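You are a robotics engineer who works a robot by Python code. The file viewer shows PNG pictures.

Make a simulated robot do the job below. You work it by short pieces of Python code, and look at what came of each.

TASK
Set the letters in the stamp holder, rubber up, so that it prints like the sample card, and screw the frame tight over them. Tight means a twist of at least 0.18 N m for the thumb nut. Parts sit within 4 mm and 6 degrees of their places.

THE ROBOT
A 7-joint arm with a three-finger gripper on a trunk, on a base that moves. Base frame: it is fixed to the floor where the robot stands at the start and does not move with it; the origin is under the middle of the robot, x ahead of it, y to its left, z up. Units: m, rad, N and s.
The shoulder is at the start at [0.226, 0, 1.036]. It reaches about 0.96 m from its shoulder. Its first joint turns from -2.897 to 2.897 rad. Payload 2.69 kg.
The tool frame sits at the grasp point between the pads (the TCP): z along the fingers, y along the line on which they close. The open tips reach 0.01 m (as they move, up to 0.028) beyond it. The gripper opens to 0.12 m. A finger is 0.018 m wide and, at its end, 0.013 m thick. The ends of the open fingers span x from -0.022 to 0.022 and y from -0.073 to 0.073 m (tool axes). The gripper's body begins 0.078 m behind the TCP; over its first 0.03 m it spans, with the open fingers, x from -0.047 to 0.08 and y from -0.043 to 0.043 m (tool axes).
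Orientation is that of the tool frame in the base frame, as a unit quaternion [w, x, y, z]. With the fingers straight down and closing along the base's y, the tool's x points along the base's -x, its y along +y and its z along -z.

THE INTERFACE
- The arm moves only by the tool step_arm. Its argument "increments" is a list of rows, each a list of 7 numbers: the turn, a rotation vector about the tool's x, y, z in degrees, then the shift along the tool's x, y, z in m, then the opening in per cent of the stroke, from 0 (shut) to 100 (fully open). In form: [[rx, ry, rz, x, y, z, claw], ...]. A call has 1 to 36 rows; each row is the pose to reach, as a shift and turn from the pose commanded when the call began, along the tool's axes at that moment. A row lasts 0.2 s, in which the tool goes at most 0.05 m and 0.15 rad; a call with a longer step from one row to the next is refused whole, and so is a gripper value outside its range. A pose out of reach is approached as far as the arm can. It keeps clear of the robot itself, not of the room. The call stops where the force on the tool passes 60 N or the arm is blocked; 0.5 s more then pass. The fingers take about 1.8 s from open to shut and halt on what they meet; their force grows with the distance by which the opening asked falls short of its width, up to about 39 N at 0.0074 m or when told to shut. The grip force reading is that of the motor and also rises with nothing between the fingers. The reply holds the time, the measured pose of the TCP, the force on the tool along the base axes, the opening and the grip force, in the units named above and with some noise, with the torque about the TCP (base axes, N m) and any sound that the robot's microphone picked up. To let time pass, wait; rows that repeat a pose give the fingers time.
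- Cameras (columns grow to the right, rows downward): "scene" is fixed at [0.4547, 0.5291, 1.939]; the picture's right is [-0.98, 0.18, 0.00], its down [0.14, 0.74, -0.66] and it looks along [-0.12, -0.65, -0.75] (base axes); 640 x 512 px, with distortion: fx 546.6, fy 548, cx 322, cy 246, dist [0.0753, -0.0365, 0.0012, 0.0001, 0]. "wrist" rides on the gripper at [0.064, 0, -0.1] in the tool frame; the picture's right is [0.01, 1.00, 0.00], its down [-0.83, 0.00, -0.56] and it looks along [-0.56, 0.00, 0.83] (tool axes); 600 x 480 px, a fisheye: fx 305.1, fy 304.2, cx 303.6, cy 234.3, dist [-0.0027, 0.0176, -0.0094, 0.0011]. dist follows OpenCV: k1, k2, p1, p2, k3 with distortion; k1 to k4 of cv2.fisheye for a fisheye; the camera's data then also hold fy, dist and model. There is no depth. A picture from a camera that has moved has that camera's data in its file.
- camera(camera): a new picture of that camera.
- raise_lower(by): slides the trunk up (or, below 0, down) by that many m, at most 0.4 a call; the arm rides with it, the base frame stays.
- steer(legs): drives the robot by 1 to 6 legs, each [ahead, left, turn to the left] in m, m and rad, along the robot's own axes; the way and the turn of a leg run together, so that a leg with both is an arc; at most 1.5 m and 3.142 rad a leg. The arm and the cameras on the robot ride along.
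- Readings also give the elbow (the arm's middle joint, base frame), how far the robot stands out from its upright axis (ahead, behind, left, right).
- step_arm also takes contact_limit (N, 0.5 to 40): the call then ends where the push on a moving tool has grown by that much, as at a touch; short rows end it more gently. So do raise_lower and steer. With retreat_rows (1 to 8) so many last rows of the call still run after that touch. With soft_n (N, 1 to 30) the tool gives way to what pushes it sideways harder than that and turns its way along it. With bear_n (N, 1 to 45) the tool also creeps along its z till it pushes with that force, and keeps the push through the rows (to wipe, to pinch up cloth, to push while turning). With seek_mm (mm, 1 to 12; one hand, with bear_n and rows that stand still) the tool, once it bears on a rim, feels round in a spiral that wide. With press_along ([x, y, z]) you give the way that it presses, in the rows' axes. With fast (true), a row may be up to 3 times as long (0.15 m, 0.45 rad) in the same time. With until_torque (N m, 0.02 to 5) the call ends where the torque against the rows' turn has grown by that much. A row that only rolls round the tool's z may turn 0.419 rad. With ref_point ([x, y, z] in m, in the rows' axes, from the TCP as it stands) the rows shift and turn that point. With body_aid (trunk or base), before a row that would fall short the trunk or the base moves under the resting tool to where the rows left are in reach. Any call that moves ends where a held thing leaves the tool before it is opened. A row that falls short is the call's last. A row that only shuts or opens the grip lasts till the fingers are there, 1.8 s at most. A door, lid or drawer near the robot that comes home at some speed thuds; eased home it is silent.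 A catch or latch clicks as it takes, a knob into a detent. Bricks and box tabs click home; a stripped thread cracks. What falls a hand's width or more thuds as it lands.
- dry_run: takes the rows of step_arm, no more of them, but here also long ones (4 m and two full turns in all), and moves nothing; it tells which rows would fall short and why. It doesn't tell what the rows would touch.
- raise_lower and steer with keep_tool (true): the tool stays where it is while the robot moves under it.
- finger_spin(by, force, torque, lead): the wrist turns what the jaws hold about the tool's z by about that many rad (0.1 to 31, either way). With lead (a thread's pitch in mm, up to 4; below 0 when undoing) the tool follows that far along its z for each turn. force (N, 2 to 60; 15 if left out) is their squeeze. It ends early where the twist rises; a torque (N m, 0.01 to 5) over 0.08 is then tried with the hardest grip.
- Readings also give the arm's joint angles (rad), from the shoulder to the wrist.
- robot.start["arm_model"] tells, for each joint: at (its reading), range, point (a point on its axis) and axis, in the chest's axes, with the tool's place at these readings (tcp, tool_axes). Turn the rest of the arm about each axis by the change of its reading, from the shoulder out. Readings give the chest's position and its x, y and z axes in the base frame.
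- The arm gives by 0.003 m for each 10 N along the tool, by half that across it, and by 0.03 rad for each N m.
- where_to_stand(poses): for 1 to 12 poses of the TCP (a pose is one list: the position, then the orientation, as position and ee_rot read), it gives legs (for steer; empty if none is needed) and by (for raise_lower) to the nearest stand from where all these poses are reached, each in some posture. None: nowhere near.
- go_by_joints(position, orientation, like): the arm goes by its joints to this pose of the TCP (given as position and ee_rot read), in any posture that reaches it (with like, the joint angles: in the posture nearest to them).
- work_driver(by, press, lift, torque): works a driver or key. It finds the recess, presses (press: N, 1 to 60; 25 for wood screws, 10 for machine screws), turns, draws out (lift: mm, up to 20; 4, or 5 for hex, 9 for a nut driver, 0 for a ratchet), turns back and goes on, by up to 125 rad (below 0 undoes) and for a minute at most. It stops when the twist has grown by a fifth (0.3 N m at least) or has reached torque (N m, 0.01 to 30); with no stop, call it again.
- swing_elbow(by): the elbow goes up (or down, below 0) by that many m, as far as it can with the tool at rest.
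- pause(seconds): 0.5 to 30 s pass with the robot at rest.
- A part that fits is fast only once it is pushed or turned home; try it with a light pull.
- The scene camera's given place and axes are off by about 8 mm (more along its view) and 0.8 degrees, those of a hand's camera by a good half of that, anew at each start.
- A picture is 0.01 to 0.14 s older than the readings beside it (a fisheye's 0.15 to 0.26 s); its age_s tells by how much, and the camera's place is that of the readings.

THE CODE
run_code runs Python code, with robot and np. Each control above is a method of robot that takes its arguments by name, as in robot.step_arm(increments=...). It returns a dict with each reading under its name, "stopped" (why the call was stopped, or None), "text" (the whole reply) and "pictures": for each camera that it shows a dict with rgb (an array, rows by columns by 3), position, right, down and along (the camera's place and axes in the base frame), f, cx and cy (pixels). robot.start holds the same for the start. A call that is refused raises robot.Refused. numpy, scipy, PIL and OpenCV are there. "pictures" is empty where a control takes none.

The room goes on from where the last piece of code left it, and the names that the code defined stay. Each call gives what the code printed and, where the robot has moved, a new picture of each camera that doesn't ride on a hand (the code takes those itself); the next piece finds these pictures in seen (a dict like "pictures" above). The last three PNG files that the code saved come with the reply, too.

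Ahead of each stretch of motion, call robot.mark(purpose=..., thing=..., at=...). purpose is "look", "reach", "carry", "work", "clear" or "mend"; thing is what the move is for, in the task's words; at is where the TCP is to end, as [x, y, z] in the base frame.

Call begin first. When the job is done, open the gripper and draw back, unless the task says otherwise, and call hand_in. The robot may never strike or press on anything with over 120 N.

Request:
begin()

```text
The code runs in /workdir/runs/start0.
t: 0.0
position: [0.4999, 0.1573, 1.1051]
ee_rot: [0.0, 0.001, 1.0, -0.001]
force: [-0.6, 0.2, -0.3]
wrist_torque: [-0.02, -0.01, -0.04]
gripper_width: 0.12
gripper_force: 0.1
joint angles: [-1.613, 1.88, 0.85, 2.033, 0.913, 2.011, 2.45]
elbow: [0.2408, 0.3381, 1.1684]
trunk travel left (down, up): [-0.613, 0.0]
robot x, y, heading: [0.0064, 0.0007, -0.004]
stands out: [0.552, 0.306, 0.412, 0.306]
chest position: [0.1253, -0.0001, 1.0361]
chest axes: [[1.0, 0.0, 0.0], [0.0, 1.0, 0.0], [0.0, 0.0, 1.0]]
at 0 s; pictures: scene
```

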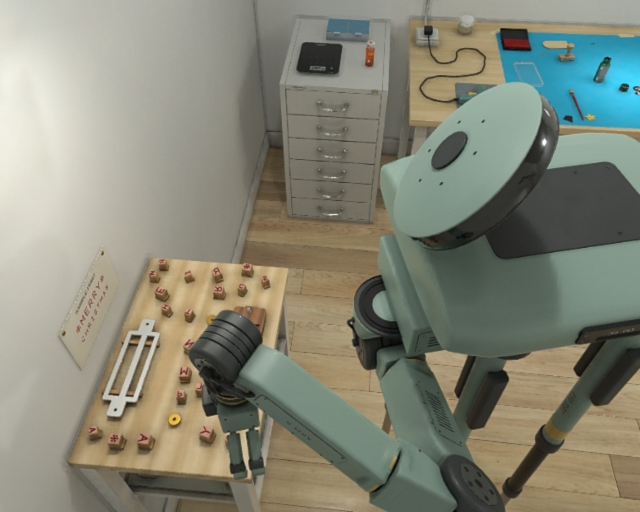

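```python
from PIL import Image
import cv2, json
print({k:(v if k!='pictures' else None) for k,v in robot.start.items()})
s=robot.start['pictures']['scene']
print({k:v for k,v in s.items() if k!='rgb'})
w=robot.camera(camera='wrist')
print(w['text'])
w=w['pictures']['wrist']
print({k:v for k,v in w.items() if k!='rgb'})
Image.fromarray(w['rgb']).resize((1200,960),Image.LANCZOS).save('w0.png')
Image.fromarray(s['rgb']).crop((40,230,320,510)).resize((1120,1120),Image.LANCZOS).save('s0.png')
```

```text
{'stopped': None, 'text': 't: 0.0\nposition: [0.4999, 0.1573, 1.1051]\nee_rot: [0.0, 0.001, 1.0, -0.001]\nforce: [-0.6, 0.2, -0.3]\nwrist_torque: [-0.02, -0.01, -0.04]\ngripper_width: 0.12\ngripper_force: 0.1\njoint angles: [-1.613, 1.88, 0.85, 2.033, 0.913, 2.011, 2.45]\nelbow: [0.2408, 0.3381, 1.1684]\ntrunk travel left (down, up): [-0.613, 0.0]\nrobot x, y, heading: [0.0064, 0.0007, -0.004]\nstands out: [0.552, 0.306, 0.412, 0.306]\nchest position: [0.1253, -0.0001, 1.0361]\nchest axes: [[1.0, 0.0, 0.0], [0.0, 1.0, 0.0], [0.0, 0.0, 1.0]]', 't': 0.0, 'position': [0.4999, 0.1573, 1.1051], 'ee_rot': [0.0, 0.001, 1.0, -0.001], 'force': [-0.6, 0.2, -0.3], 'wrist_torque': [-0.02, -0.01, -0.04], 'gripper_width': 0.12, 'gripper_force': 0.1, 'joint angles': [-1.613, 1.88, 0.85, 2.033, 0.913, 2.011, 2.45], 'elbow': [0.2408, 0.3381, 1.1684], 'trunk travel left (down, up)': [-0.613, 0.0], 'robot x, y, heading': [0.0064, 0.0007, -0.004], 'stands out': [0.552, 0.306, 0.412, 0.306], 'chest position': [0.1253, -0.0001, 1.0361], 'chest axes': [[1.0, 0.0, 0.0], [0.0, 1.0, 0.0], [0.0, 0.0, 1.0]], 'pictures': None, 'arm_model': {'at': [-1.61234, 1.88024, 0.8505, 2.03331, 0.91281, 2.00992, 2.45027], 'range': [[-2.86234, 2.86234], [-1.15192, 2.16421], [-2.56563, 2.56563], [0.03491, 2.56563],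 [-2.86234, 2.86234], [-2.00713, 2.00713], [-3.00197, 3.00197]], 'point': [[0.1, 0.0, 0.1], [0.1, 0.0, 0.0], [0.0957, 0.1028, 0.0329], [0.1125, 0.3366, 0.1318], [0.2036, 0.2976, 0.2004], [0.3743, 0.1566, 0.3048], [0.3743, 0.1565, 0.2348]], 'axis': [[0.0, 0.0, -1.0], [0.9991, 0.0416, 0.0], [-0.0396, 0.9517, 0.3045], [0.6495, 0.2561, -0.716], [0.6972, -0.5762, 0.4264], [0.6372, 0.7707, -0.0004], [0.0007, -0.0012, -1.0]], 'slides': [False, False, False, False, False, False, False], 'tcp': [0.3744, 0.1563, 0.0694], 'tool_axes': [[-1.0, -0.0005, -0.0007], [-0.0005, 1.0, -0.0012], [0.0007, -0.0012, -1.0]]}}
{'position': array([0.4547, 0.5291, 1.939 ]), 'right': array([-0.9828,  0.1849,  0.    ]), 'down': array([ 0.1387,  0.7372, -0.6612]), 'along': array([-0.1222, -0.6498, -0.7502]), 'f': 546.6, 'cx': 322.0, 'cy': 246.0, 'fy': 548.0, 'dist': array([ 0.0753, -0.0365,  0.0012,  0.0001,  0.    ]), 'model': 'radial', 'age_s': 0.094}
taken
{'position': array([0.436 , 0.1561, 1.206 ]), 'right': array([-0.0048,  1.    , -0.001 ]), 'down': array([0.8317, 0.0045, 0.5551]), 'along': array([ 0.5551,  0.0018, -0.8317]), 'f': 305.1, 'cx': 303.6, 'cy': 234.3, 'fy': 304.2, 'dist': array([-0.0027,  0.0176, -0.0094,  0.0011]), 'model': 'fisheye', 'age_s': 0.201}
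at 0 s; pictures: w0.png, s0.png
```

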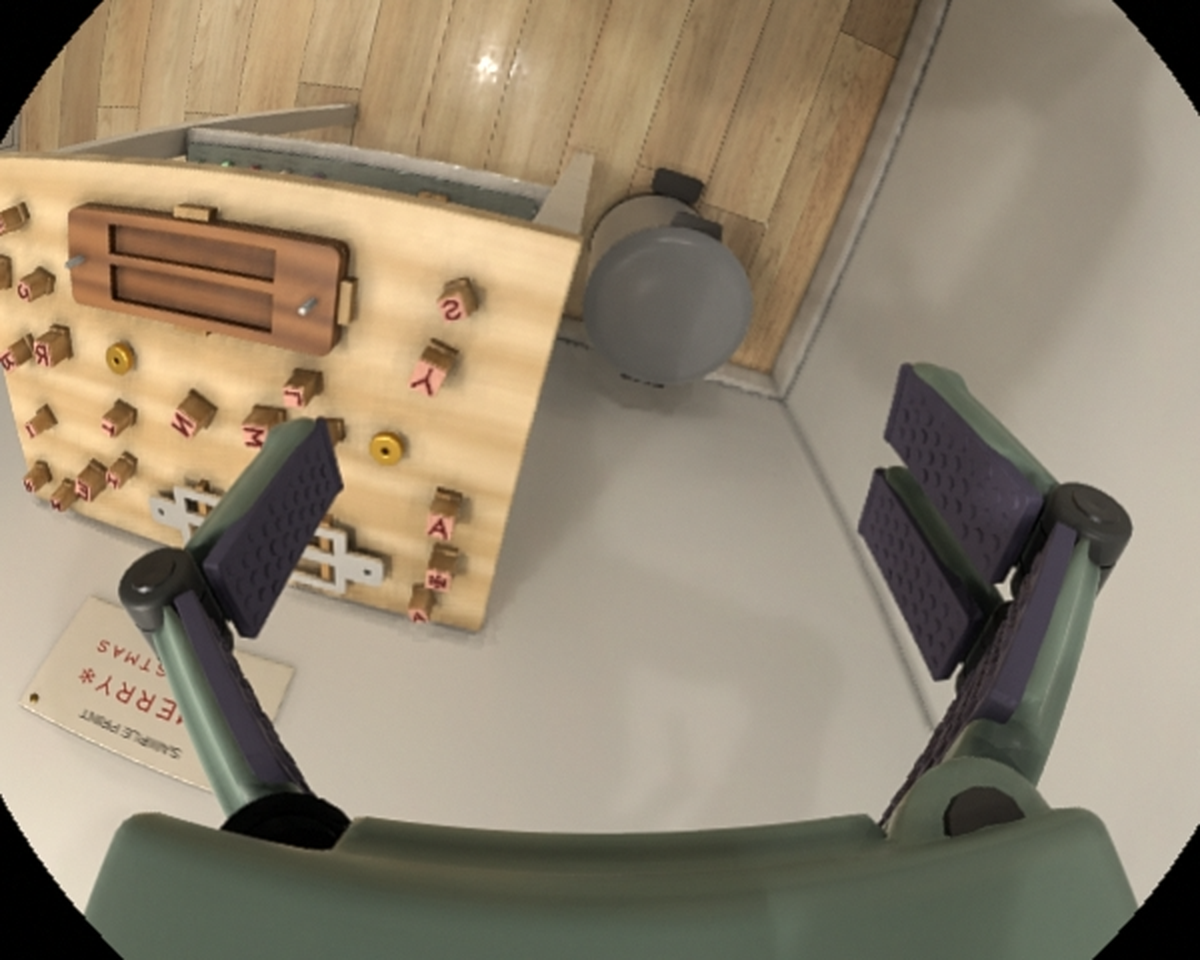

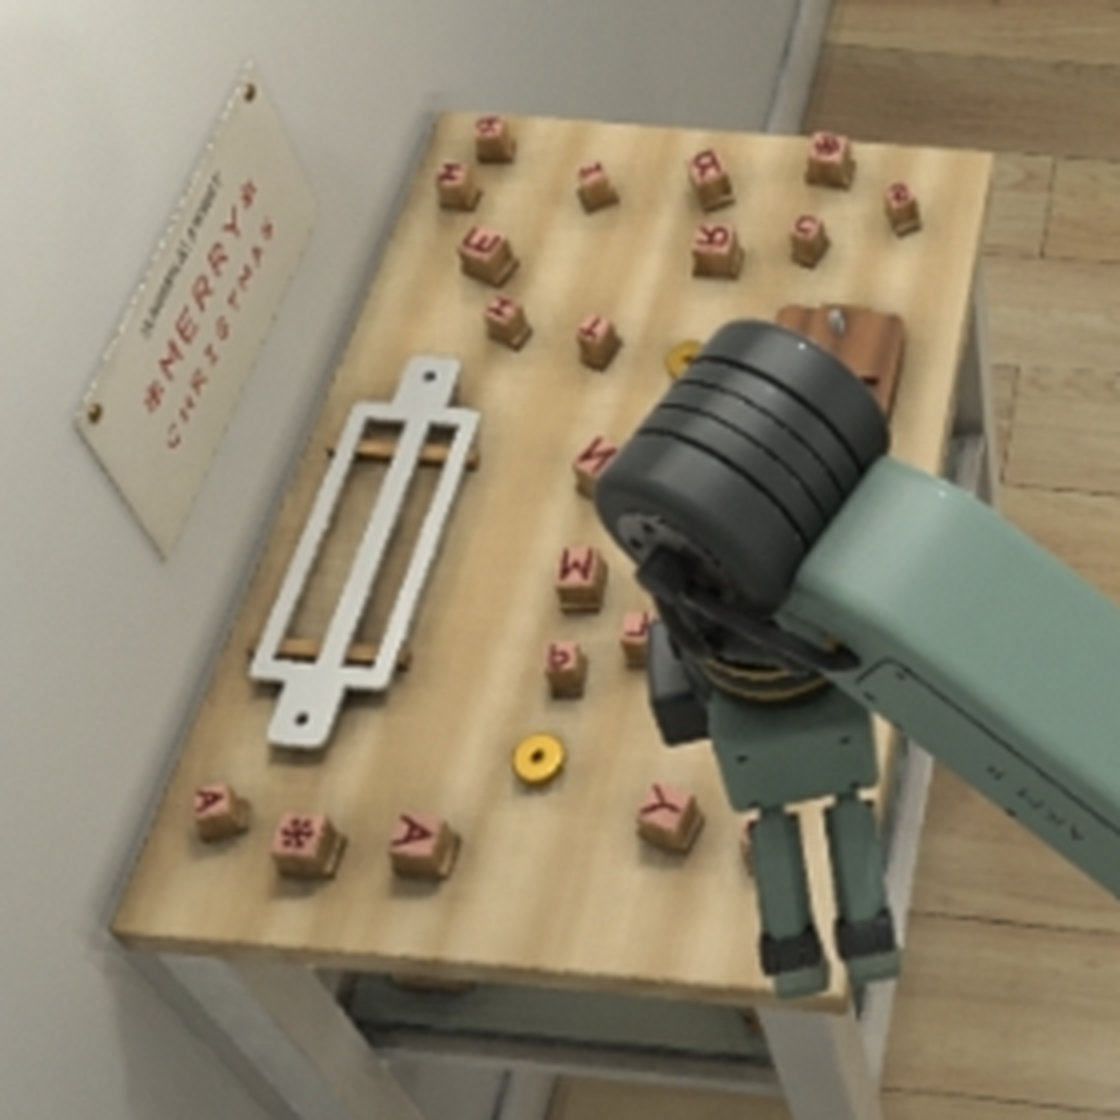

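```python
from scipy.spatial.transform import Rotation as Rot
def camR(c): return np.stack([c['right'],c['down'],c['along']],1).astype(float)
def Kof(c): return np.array([[c['f'],0,c['cx']],[0,c.get('fy',c['f']),c['cy']],[0,0,1.]])
def ray(c,uv):
    uv=np.array(uv,float).reshape(-1,1,2)
    if c['model']=='fisheye':
        xd=(uv[:,0,0]-c['cx'])/c['f']; yd=(uv[:,0,1]-c['cy'])/c['fy']
        rd=np.hypot(xd,yd); th=rd.copy(); k=c['dist']
        for _ in range(20):
            f=th*(1+k[0]*th**2+k[1]*th**4+k[2]*th**6+k[3]*th**8)-rd
            df=1+3*k[0]*th**2+5*k[1]*th**4+7*k[2]*th**6+9*k[3]*th**8
            th-=f/df
        s=np.sin(th)/np.maximum(rd,1e-12)
        d=np.stack([xd*s,yd*s,np.cos(th)],1)
    else:
        p=cv2.undistortPoints(uv,Kof(c),np.array(c['dist'],float))[:,0]
        d=np.c_[p,np.ones(len(p))]
    d=d@camR(c).T
    return d/np.linalg.norm(d,axis=1,keepdims=True)
def proj(c,P):
    P=np.array(P,float); sh=P.shape[:-1]; P=P.reshape(-1,3)
    q=(P-c['position'])@np.linalg.inv(camR(c)).T
    if c['model']=='fisheye':
        r=np.hypot(q[:,0],q[:,1]); th=np.arctan2(r,q[:,2]); k=c['dist']
        rd=th*(1+k[0]*th**2+k[1]*th**4+k[2]*th**6+k[3]*th**8)
        s=rd/np.maximum(r,1e-12)
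        uv=np.stack([c['cx']+c['f']*q[:,0]*s,c['cy']+c['fy']*q[:,1]*s],1)
    else:
        x=q[:,0]/q[:,2]; y=q[:,1]/q[:,2]; k1,k2,p1,p2,k3=c['dist']; r2=x*x+y*y
        g=1+k1*r2+k2*r2**2+k3*r2**3
        uv=np.stack([c['cx']+c['f']*(x*g+2*p1*x*y+p2*(r2+2*x*x)),c['cy']+c['fy']*(y*g+p1*(r2+2*y*y)+2*p2*x*y)],1)
    return uv.reshape(sh+(2,))
def onz(c,uv,z):
    d=ray(c,uv); t=(z-c['position'][2])/d[:,2]
    return c['position']+d*t[:,None]
def tri(obs):
    A=np.zeros((3,3));b=np.zeros(3)
    for c,uv in obs:
        d=ray(c,uv)[0]; M=np.eye(3)-np.outer(d,d); A+=M; b+=M@c['position']
    P=np.linalg.solve(A,b)
    return P,[np.round(proj(c,P)-np.array(uv),1) for c,uv in obs]
def ortho(c,z,x0,x1,y0,y1,res=0.0005,interp=cv2.INTER_CUBIC):
    # picture: up=+x, left=+y (as robot sees it)
    xs=np.arange(x1,x0,-res); ys=np.arange(y1,y0,-res)
    X,Y=np.meshgrid(xs,ys,indexing='ij')
    uv=proj(c,np.stack([X,Y,np.full_like(X,z)],-1)).astype(np.float32)
    return cv2.remap(c['rgb'],uv[...,0],uv[...,1],interp)
S0=s;W0=w
def sc(u,v): return (40+(u+.5)/4-.5,230+(v+.5)/4-.5)
def wc(u,v): return ((u+.5)/2-.5,(v+.5)/2-.5)
for n,a,b in [('nut',sc(539,757),wc(386,449)),('corner farleft',sc(113,930),wc(484,629)),('corner nearleft',sc(850,998),wc(581,236)),('A',sc(413,833),wc(440,528)),('Y',sc(660,803),wc(428,380)),('hole',sc(301,719),wc(369,572)),('hole2',sc(429,376),wc(161,512)),('R',sc(711,237),wc(44,354)),('studtop',sc(834,312),wc(68,264))]:
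    print(n,tri([(S0,a),(W0,b)]))
```

```text
nut (array([ 0.66543643, -0.00986049,  0.83758952]), [array([0.2, 0.9]), array([-1.1,  0.4])])
corner farleft (array([0.86975781, 0.03775505, 0.83179823]), [array([0.4, 2.1]), array([-2. ,  0.9])])
corner nearleft (array([0.51653853, 0.1385081 , 0.8324258 ]), [array([1.4, 0.5]), array([-1. ,  2.1])])
A (array([0.72179292, 0.02895845, 0.86041239]), [array([0.3, 1.1]), array([-1.3,  0.5])])
Y (array([0.60136142, 0.03715419, 0.85733213]), [array([0.6, 1.4]), array([-2. ,  1.1])])
hole (array([ 0.78447515, -0.05003977,  0.84644362]), [array([0. , 1.1]), array([-1.2,  0.3])])
hole2 (array([ 0.72613633, -0.25536666,  0.84624703]), [array([ 0., -0.]), array([0., 0.])])
R (array([ 0.55653289, -0.32041259,  0.85471924]), [array([ 0.4, -0.3]), array([0.5, 0.5])])
studtop (array([ 0.48661093, -0.24729888,  0.85895088]), [array([ 0.8, -0.4]), array([0.6, 1.1])])
at 0 s; pictures: none, as the robot has not moved
```

```python
def grid(img,x1,y1,res,step=0.05):
    img=img.copy()
    H,W=img.shape[:2]
    x=np.floor(x1/step)*step
    while (x1-x)/res<H:
        r=int(round((x1-x)/res)); cv2.line(img,(0,r),(12,r),(0,0,255),1); cv2.putText(img,'%.3f'%x,(14,r+4),0,0.4,(0,0,255),1); x-=step
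    y=np.floor(y1/step)*step
    while (y1-y)/res<W:
        r=int(round((y1-y)/res)); cv2.line(img,(r,0),(r,12),(0,0,255),1); cv2.putText(img,'%.3f'%y,(r-18,24),0,0.4,(0,0,255),1); y-=step
    return img
Image.fromarray(grid(ortho(S0,0.857,0.35,0.92,-0.55,0.17,0.0006),0.92,0.17,0.0006)).save('a.png')
Image.fromarray(grid(ortho(W0,0.857,0.35,0.92,-0.55,0.17,0.0006),0.92,0.17,0.0006)).save('b.png')
```

```text
at 0 s; pictures: a.png, b.png
```

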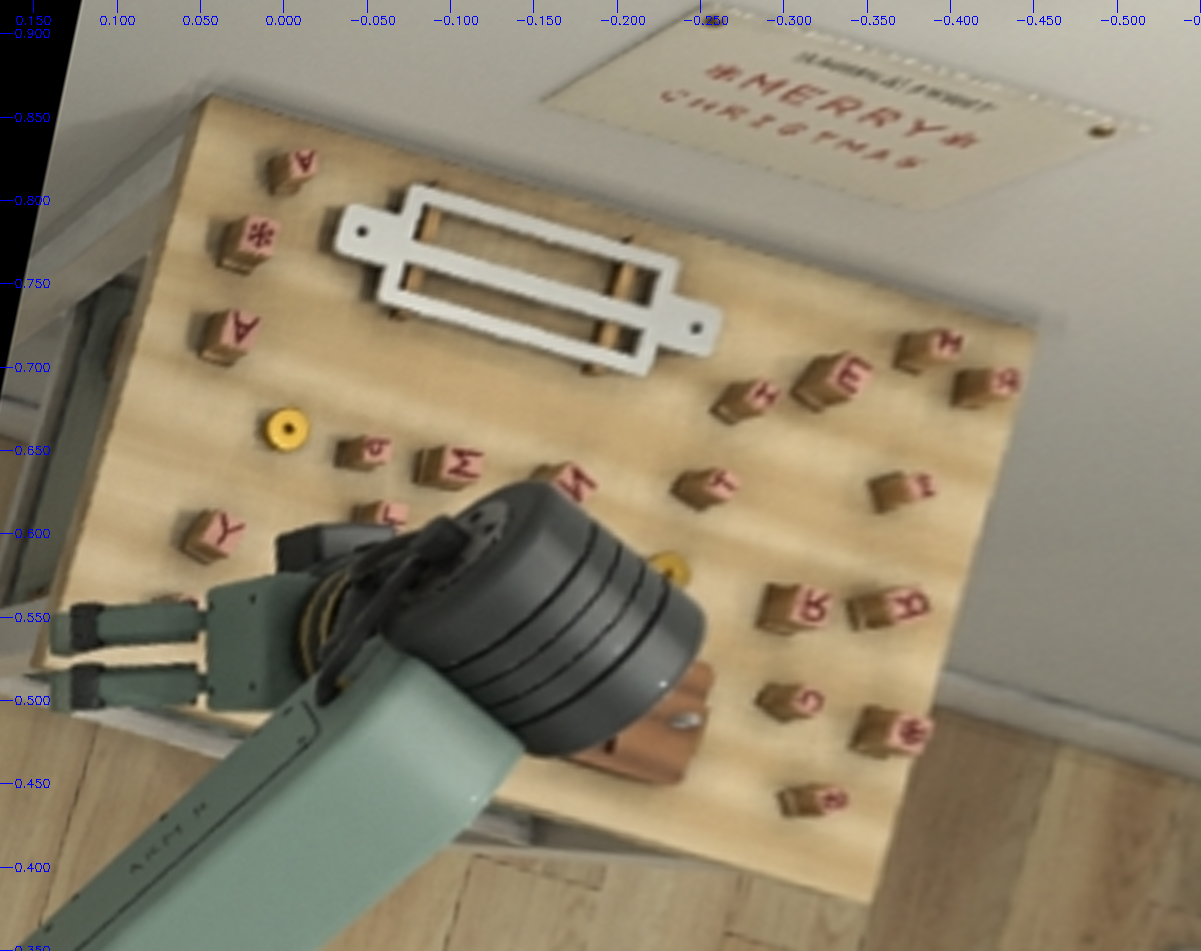

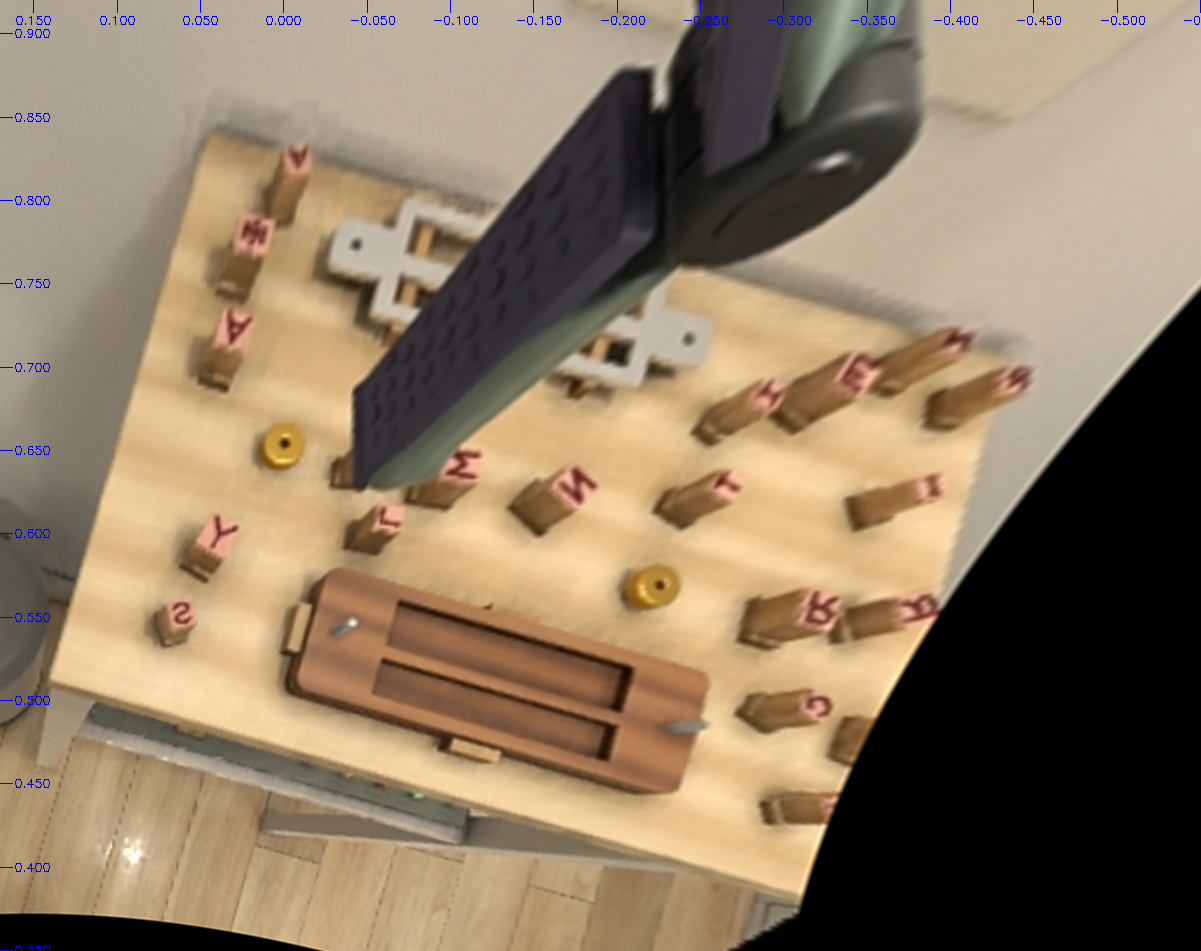

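```python
import pickle, os
from scipy.interpolate import CubicSpline
def Rdown(psi):  # tool straight down, yaw psi in degrees
    return Rot.from_euler('z',psi,degrees=True)*Rot.from_quat([0,1,0,0])
def q2R(q): return Rot.from_quat([q[1],q[2],q[3],q[0]])
def R2q(R):
    q=R.as_quat(); return [q[3],q[0],q[1],q[2]]
def yawof(R):
    y=R.as_matrix()[:,1]; return (np.degrees(np.arctan2(y[1],y[0]))-90+60)%360-60
class St: pass
st=St(); st.p=np.array([0.4999,0.1573,1.1051]); st.R=Rdown(0); st.psi=0.; st.tilt=np.zeros(3); st.g=100.; st.last=robot.start
LOG=[]; PICS={'W0':W0}
def poseR(psi,tilt): return Rot.from_rotvec(tilt)*Rdown(psi)
def plan(wps,vmax=0.04,wmax=0.135,acc=0.3,blend=0.02):
    # wps: list of dict(p,psi,tilt,g,v); returns list of states (p,psi,tilt,g)
    X=[np.r_[st.p,st.psi,st.tilt,st.g]]; V=[]
    for w in wps:
        x=X[-1].copy()
        if 'p' in w: x[:3]=w['p']
        if 'psi' in w: x[3]=w['psi']
        if 'tilt' in w: x[4:7]=w['tilt']
        if 'g' in w: x[7]=w['g']
        X.append(x); V.append(w.get('v',vmax))
    X=np.array(X)
    T=[max(np.linalg.norm(b[:3]-a[:3])/v,np.hypot(np.radians(b[3]-a[3]),np.linalg.norm(b[4:7]-a[4:7]))/wmax,abs(b[7]-a[7])/11.,0.5) for a,b,v in zip(X[:-1],X[1:],V)]
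    t=np.r_[0,np.cumsum(T)]
    sm=min(1/acc,max(t[-1],1.0)) if blend>0 else 0.
    n=int(np.ceil(t[-1]+sm-1e-6)); k=(t[-1]+sm)/n
    out=[]
    for i in range(1,n+1):
        tt=i*k-sm*np.linspace(0,1,41)
        out.append(np.array([np.interp(tt,t,X[:,j]).mean() for j in range(8)]))
    out[-1]=X[-1]
    return out
def rows_of(states):
    rows=[]; Ri=st.R.inv()
    for x in states:
        R=poseR(x[3],x[4:7])
        rv=(Ri*R).as_rotvec(degrees=True)
        rows.append([float(a) for a in np.r_[rv,Ri.apply(x[:3]-st.p),np.clip(x[7],0,100)]])
    return rows
def setstate(x):
    st.p=x[:3].copy(); st.psi=float(x[3]); st.tilt=x[4:7].copy(); st.g=float(x[7]); st.R=poseR(st.psi,st.tilt)
def brief(r):
    R=q2R(r['ee_rot']); z=R.as_matrix()[:,2]
    print('t',r['t'],'pos',r['position'],'err mm',np.round((np.array(r['position'])-st.p)*1e3,1),'yaw %.1f'%yawof(R),'z',np.round(z[:2],3),'F',r['force'],'T',r['wrist_torque'],'w',r['gripper_width'],'gf',r['gripper_force'],'stop',r['stopped'])
    print('   q',r['joint angles'],'elbow',r['elbow'],'trunk',r['trunk travel left (down, up)'])
    known=set(robot.start.keys())
    ex={k:v for k,v in r.items() if k not in known}
    if ex: print('   extra',ex)
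def run(states,quiet=False,**kw):
    r=None
    while states:
        ch=states[:36]; states=states[36:]
        r=robot.step_arm(increments=rows_of(ch),**kw)
        st.last=r; LOG.append({k:v for k,v in r.items() if k!='pictures'})
        if r['stopped']:
            x=ch[-1].copy(); x[:3]=r['position']; setstate(x)
            print('STOPPED',r['text']); break
        setstate(ch[-1])
    if not quiet: brief(r)
    return r
def go(wps,quiet=False,opts={},**kw): return run(plan(wps,**kw),quiet,**opts)
def dry(wps,**kw):
    s=plan(wps,**kw); idx=np.unique(np.linspace(0,len(s)-1,min(36,len(s))).round().astype(int))
    r=robot.dry_run(increments=rows_of([s[i] for i in idx])); print(len(s),'rows',r['text'])
def shot(name,n=1):
    cs=[robot.camera(camera='wrist')['pictures']['wrist'] for _ in range(n)]
    c=dict(cs[-1]); 
    if n>1:
        c['rgb']=np.mean([k['rgb'] for k in cs],0).round().astype(np.uint8)
        for key in ('position','right','down','along'): c[key]=np.mean([k[key] for k in cs],0)
    c['read']={k:v for k,v in st.last.items() if k not in('pictures','text')}; c['cmd']=(st.p.copy(),st.psi,st.tilt.copy(),st.g)
    PICS[name]=c; return c
def show(c,fn,box=None,k=2):
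    im=Image.fromarray(c['rgb'] if isinstance(c,dict) else c)
    if box: im=im.crop(box)
    im.resize((int(im.width*k),int(im.height*k)),Image.BICUBIC).save(fn)
print('pin',tri([(S0,sc(95,412)),(W0,wc(296,668))]))
print('pin2',tri([(S0,sc(249,91)),(W0,wc(34,697))]))
print('cardcorner',tri([(S0,sc(162,558)),(W0,wc(296,668))]))
print('cardcorner2',tri([(S0,sc(318,228)),(W0,wc(93,597))]))
dry([dict(p=[0.55,-0.11,0.96],psi=0)])
a=robot.camera(camera='wrist')['pictures']['wrist']; print(a['position'],a['right'],np.abs(a['rgb'].astype(int)-W0['rgb']).mean())
```

```text
pin (array([ 0.88892969, -0.1831039 ,  0.89661381]), [array([-1.9, 18.5]), array([-18.2,   4.1])])
pin2 (array([ 0.77559236, -0.31752662,  1.04175928]), [array([-0.1,  0.1]), array([-0.1, -0. ])])
cardcorner (array([ 0.83818263, -0.11493166,  0.91777801]), [array([-0.2,  1.2]), array([-1.3,  0.1])])
cardcorner2 (array([ 0.76983833, -0.31630782,  0.92461329]), [array([ 0.7, -0.9]), array([1.1, 0.4])])
12 rows every row is in reach
[0.436  0.1561 1.206 ] [-0.0048  1.     -0.001 ] 1.9435162037037037
at 0 s; pictures: scene
```

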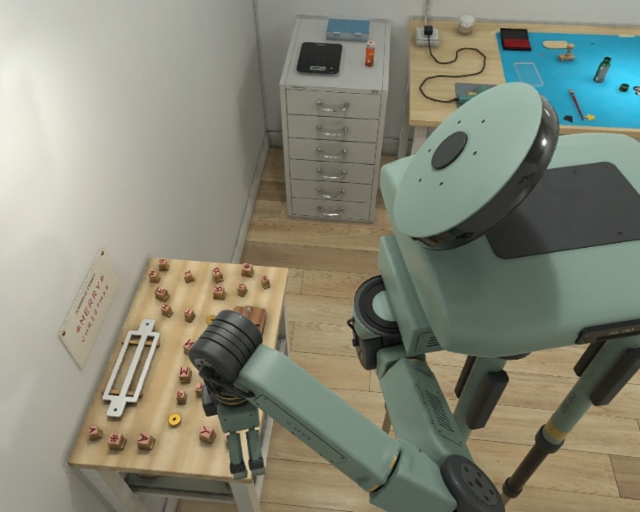

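```python
robot.mark(purpose='look',thing='letters and stamp holder',at=[0.55,-0.11,0.96])
r=go([dict(p=[0.55,-0.11,0.96],psi=0)])
robot.pause(seconds=0.5) if False else None
c=shot('L1',4)
print({k:v for k,v in c.items() if k not in('rgb','read')})
show(c,'a.png')
Image.fromarray(grid(ortho(c,0.857,0.35,0.92,-0.50,0.15,0.0005),0.92,0.15,0.0005)).save('b.png')
```

```text
t 2.9 pos [0.5516, -0.1108, 0.9598] err mm [ 1.6 -0.8 -0.2] yaw 0.0 z [0. 0.] F [0.0, 0.1, -0.2] T [0.03, 0.0, -0.01] w 0.12 gf 0.0 stop None
   q [-0.885, 1.904, 1.237, 2.234, 1.107, 1.613, 1.726] elbow [0.4667, 0.2388, 1.1649] trunk [-0.613, 0.0]
   extra {"joints allow a turn about the tool's z of": [1.396, -4.887]}
{'position': array([ 0.4884, -0.1109,  1.0605]), 'right': array([-0.0059,  1.    ,  0.    ]), 'down': array([0.8308, 0.0049, 0.5567]), 'along': array([ 0.5567,  0.0032, -0.8308]), 'f': 305.1, 'cx': 303.6, 'cy': 234.3, 'fy': 304.2, 'dist': array([-0.0027,  0.0176, -0.0094,  0.0011]), 'model': 'fisheye', 'age_s': 0.205, 'cmd': (array([ 0.55, -0.11,  0.96]), 0.0, array([0., 0., 0.]), 100.0)}
at 3 s; pictures: scene, a.png, b.png
```

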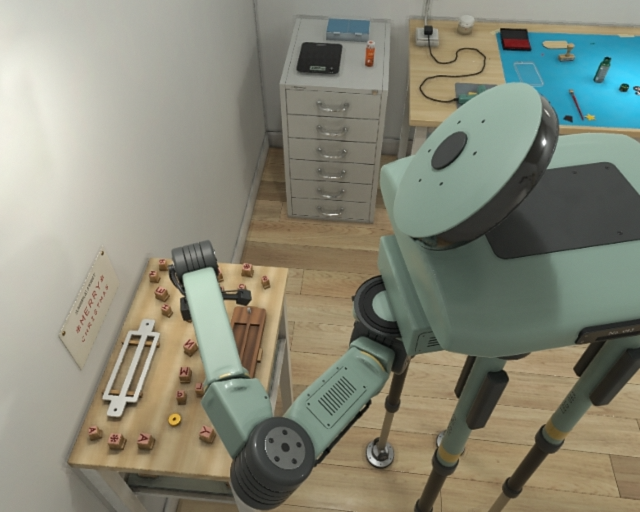

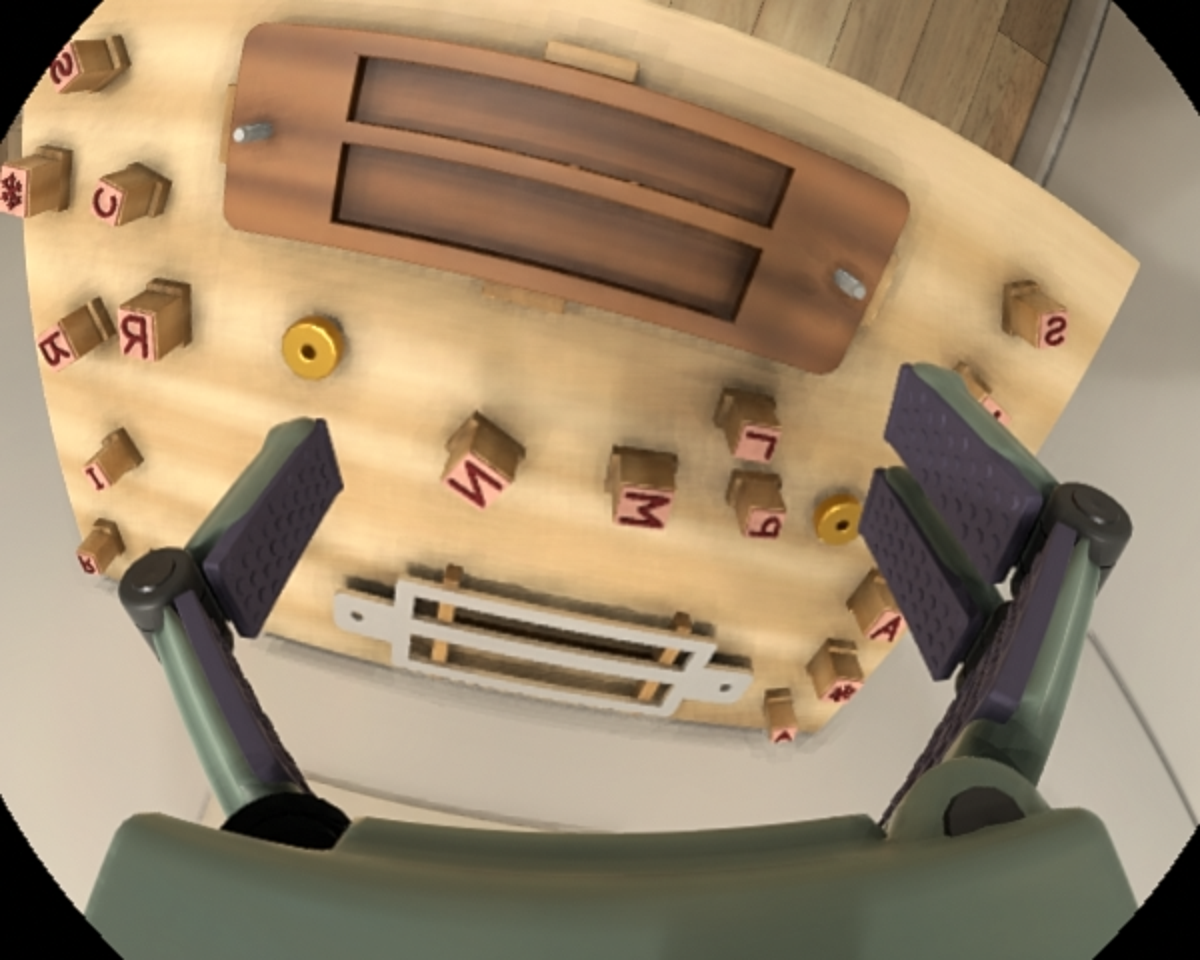

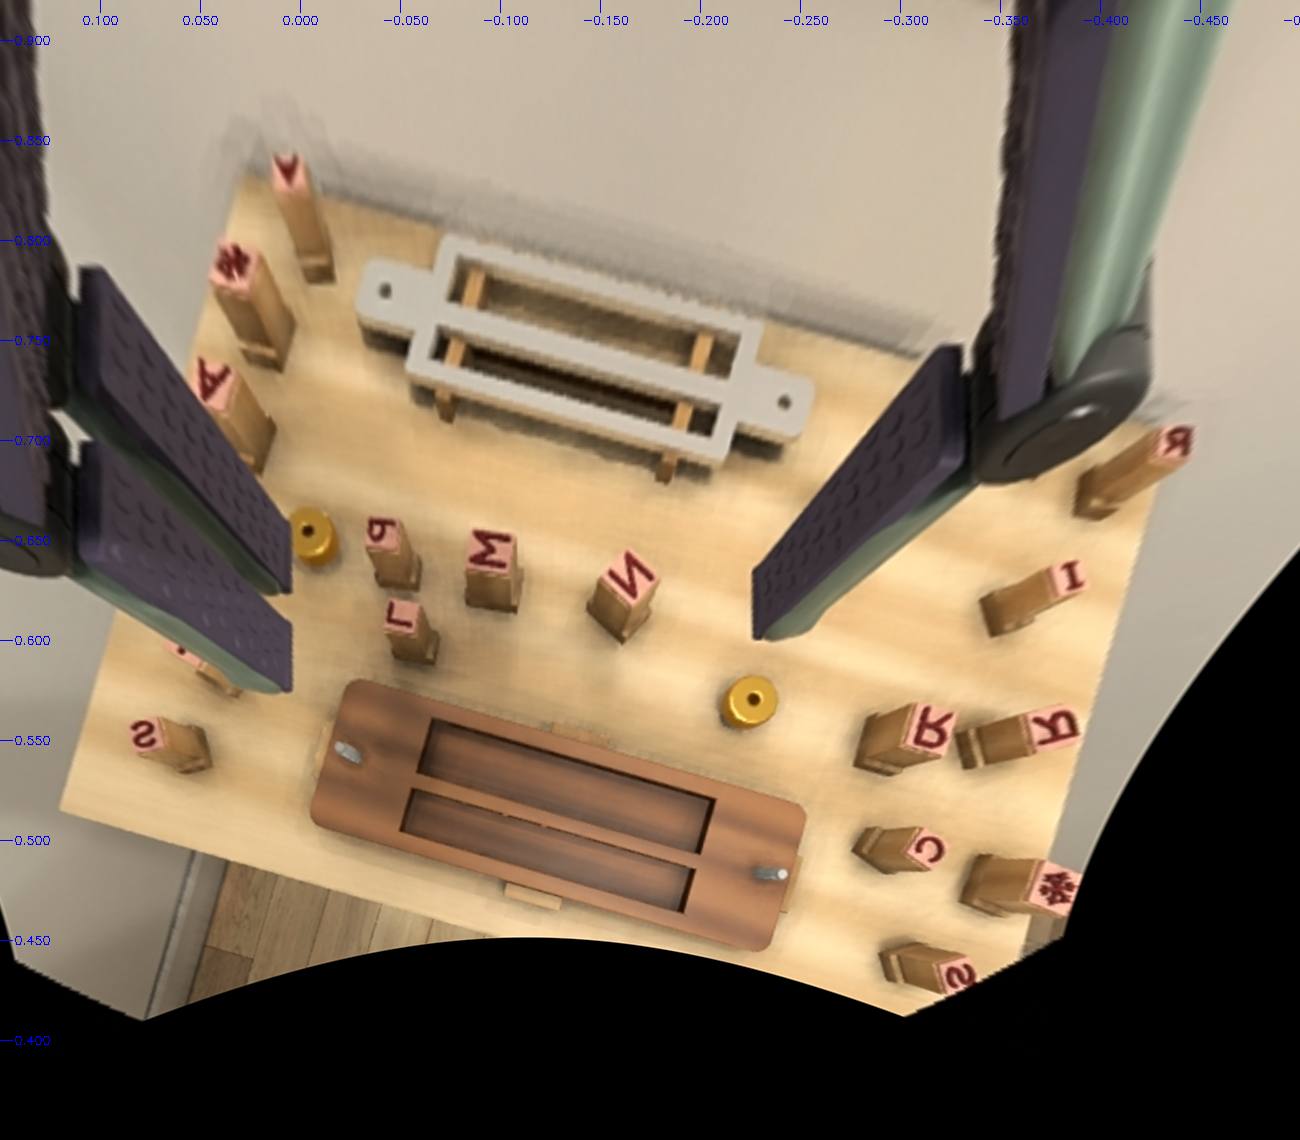

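```python
S1=dict(seen['scene'])
ss=[robot.camera(camera='scene')['pictures']['scene']['rgb'] for _ in range(8)]
S1['rgb']=np.mean(ss,0).round().astype(np.uint8)
def planeview(c,o,ex,ey,w,h,res):
    a=np.arange(0,w,res); b=np.arange(0,h,res)
    B,A=np.meshgrid(b,a,indexing='ij')
    P=np.array(o)+A[...,None]*np.array(ex)+B[...,None]*np.array(ey)
    uv=proj(c,P).astype(np.float32)
    return cv2.remap(c['rgb'],uv[...,0],uv[...,1],cv2.INTER_CUBIC)
u=np.array([-0.27,-0.963,0]); 
o=np.array([0.84,-0.09,1.07])
im=np.vstack([planeview(S1,o,u,[0,0,-1],0.27,0.17,0.0003),planeview(W0,o,u,[0,0,-1],0.27,0.17,0.0003)])
Image.fromarray(im).save('a.png')
L1=PICS['L1']
show(L1,'b.png',(100,0,470,200),3.5)
show(L1,'c.png',(200,180,440,380),5)
```

```text
at 3 s; pictures: a.png, b.png, c.png
```

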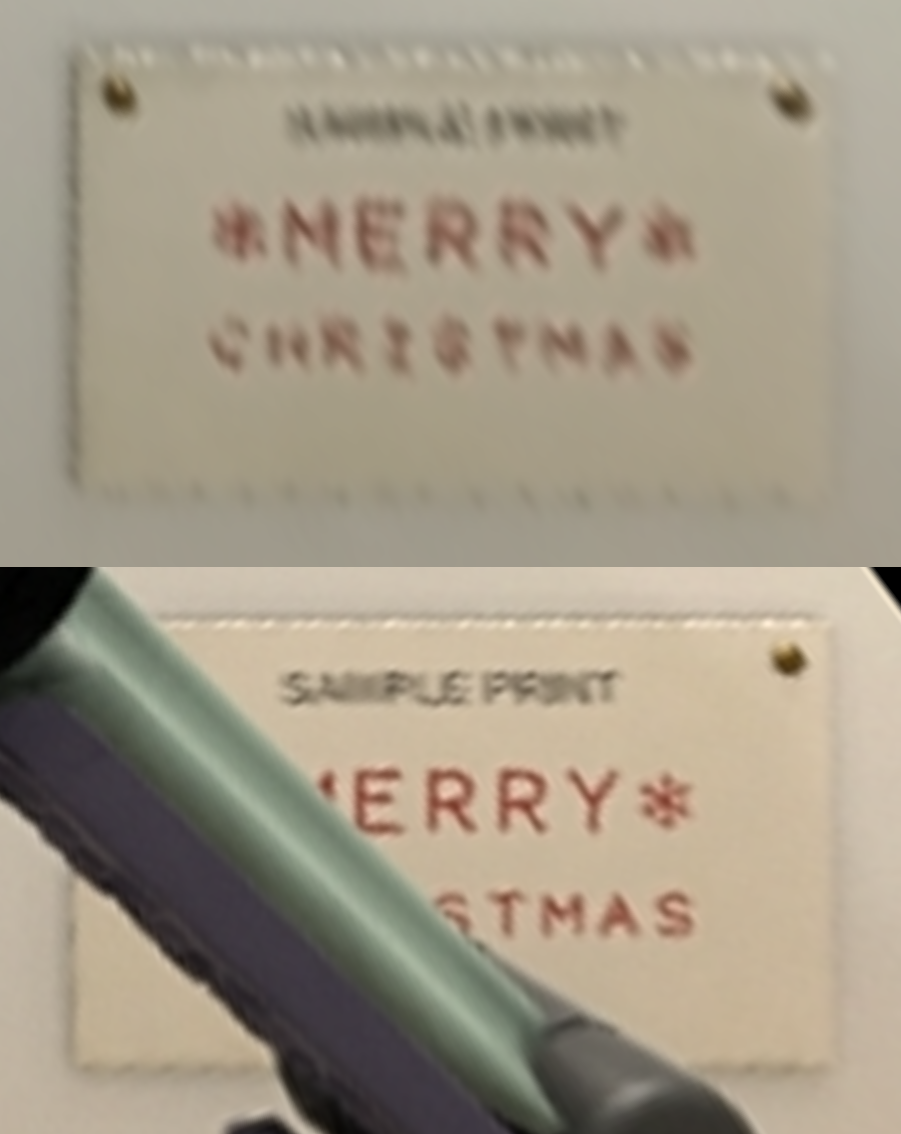

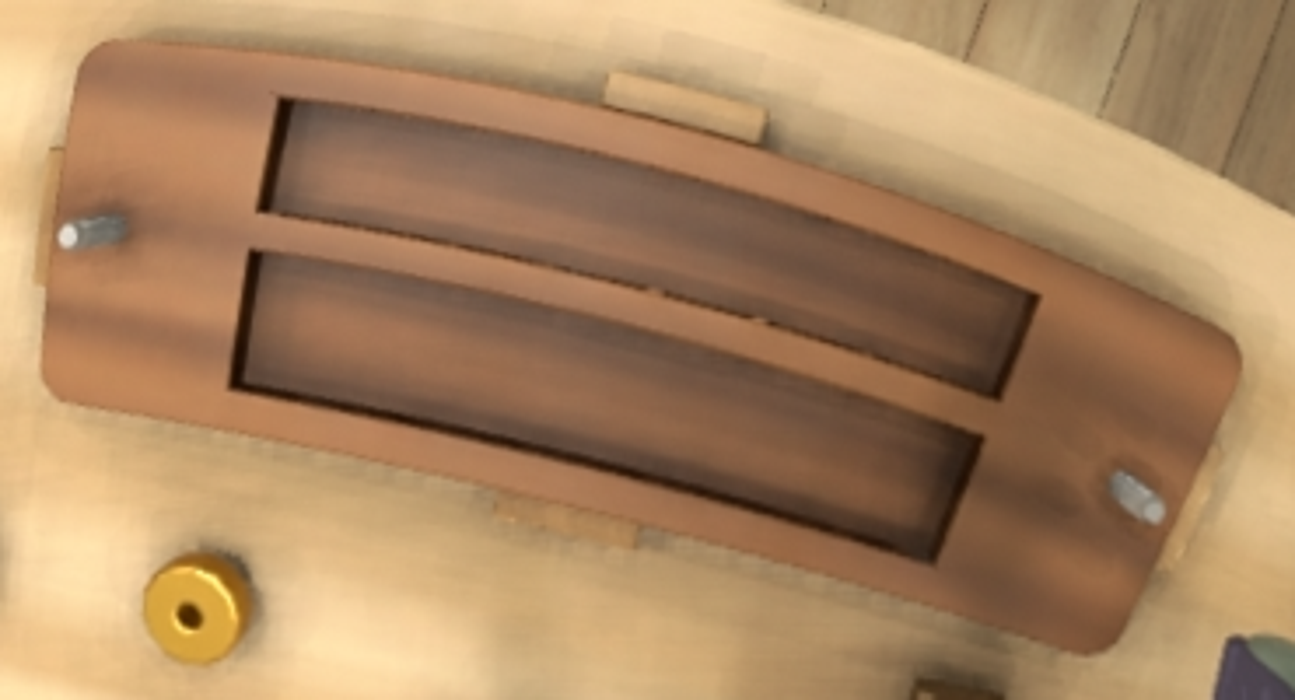

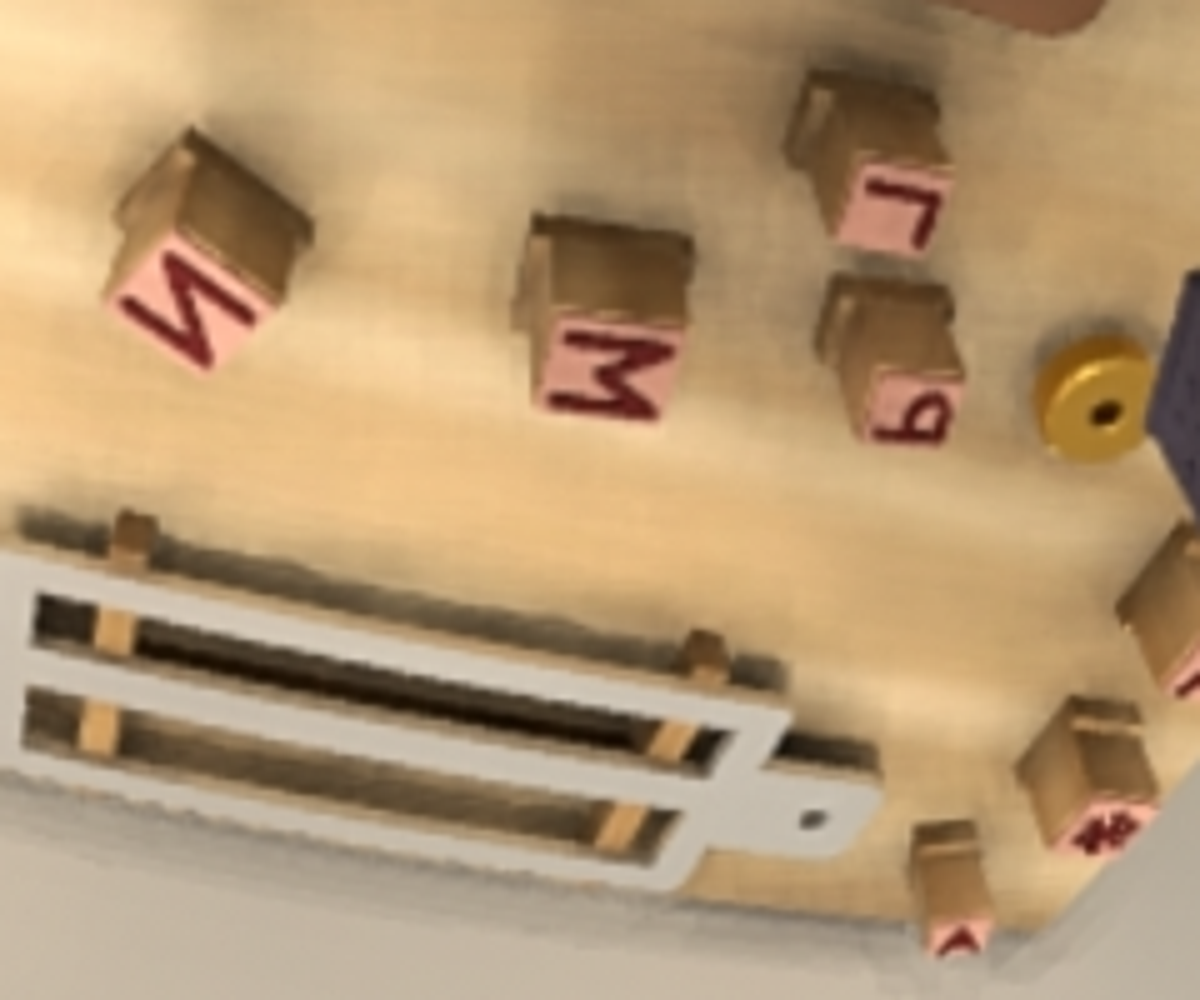

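```python
show(W0,'a.png',(20,90,200,190),7)
show(S1,'b.png',(60,245,300,485),5)
```

```text
at 3 s; pictures: a.png, b.png
```

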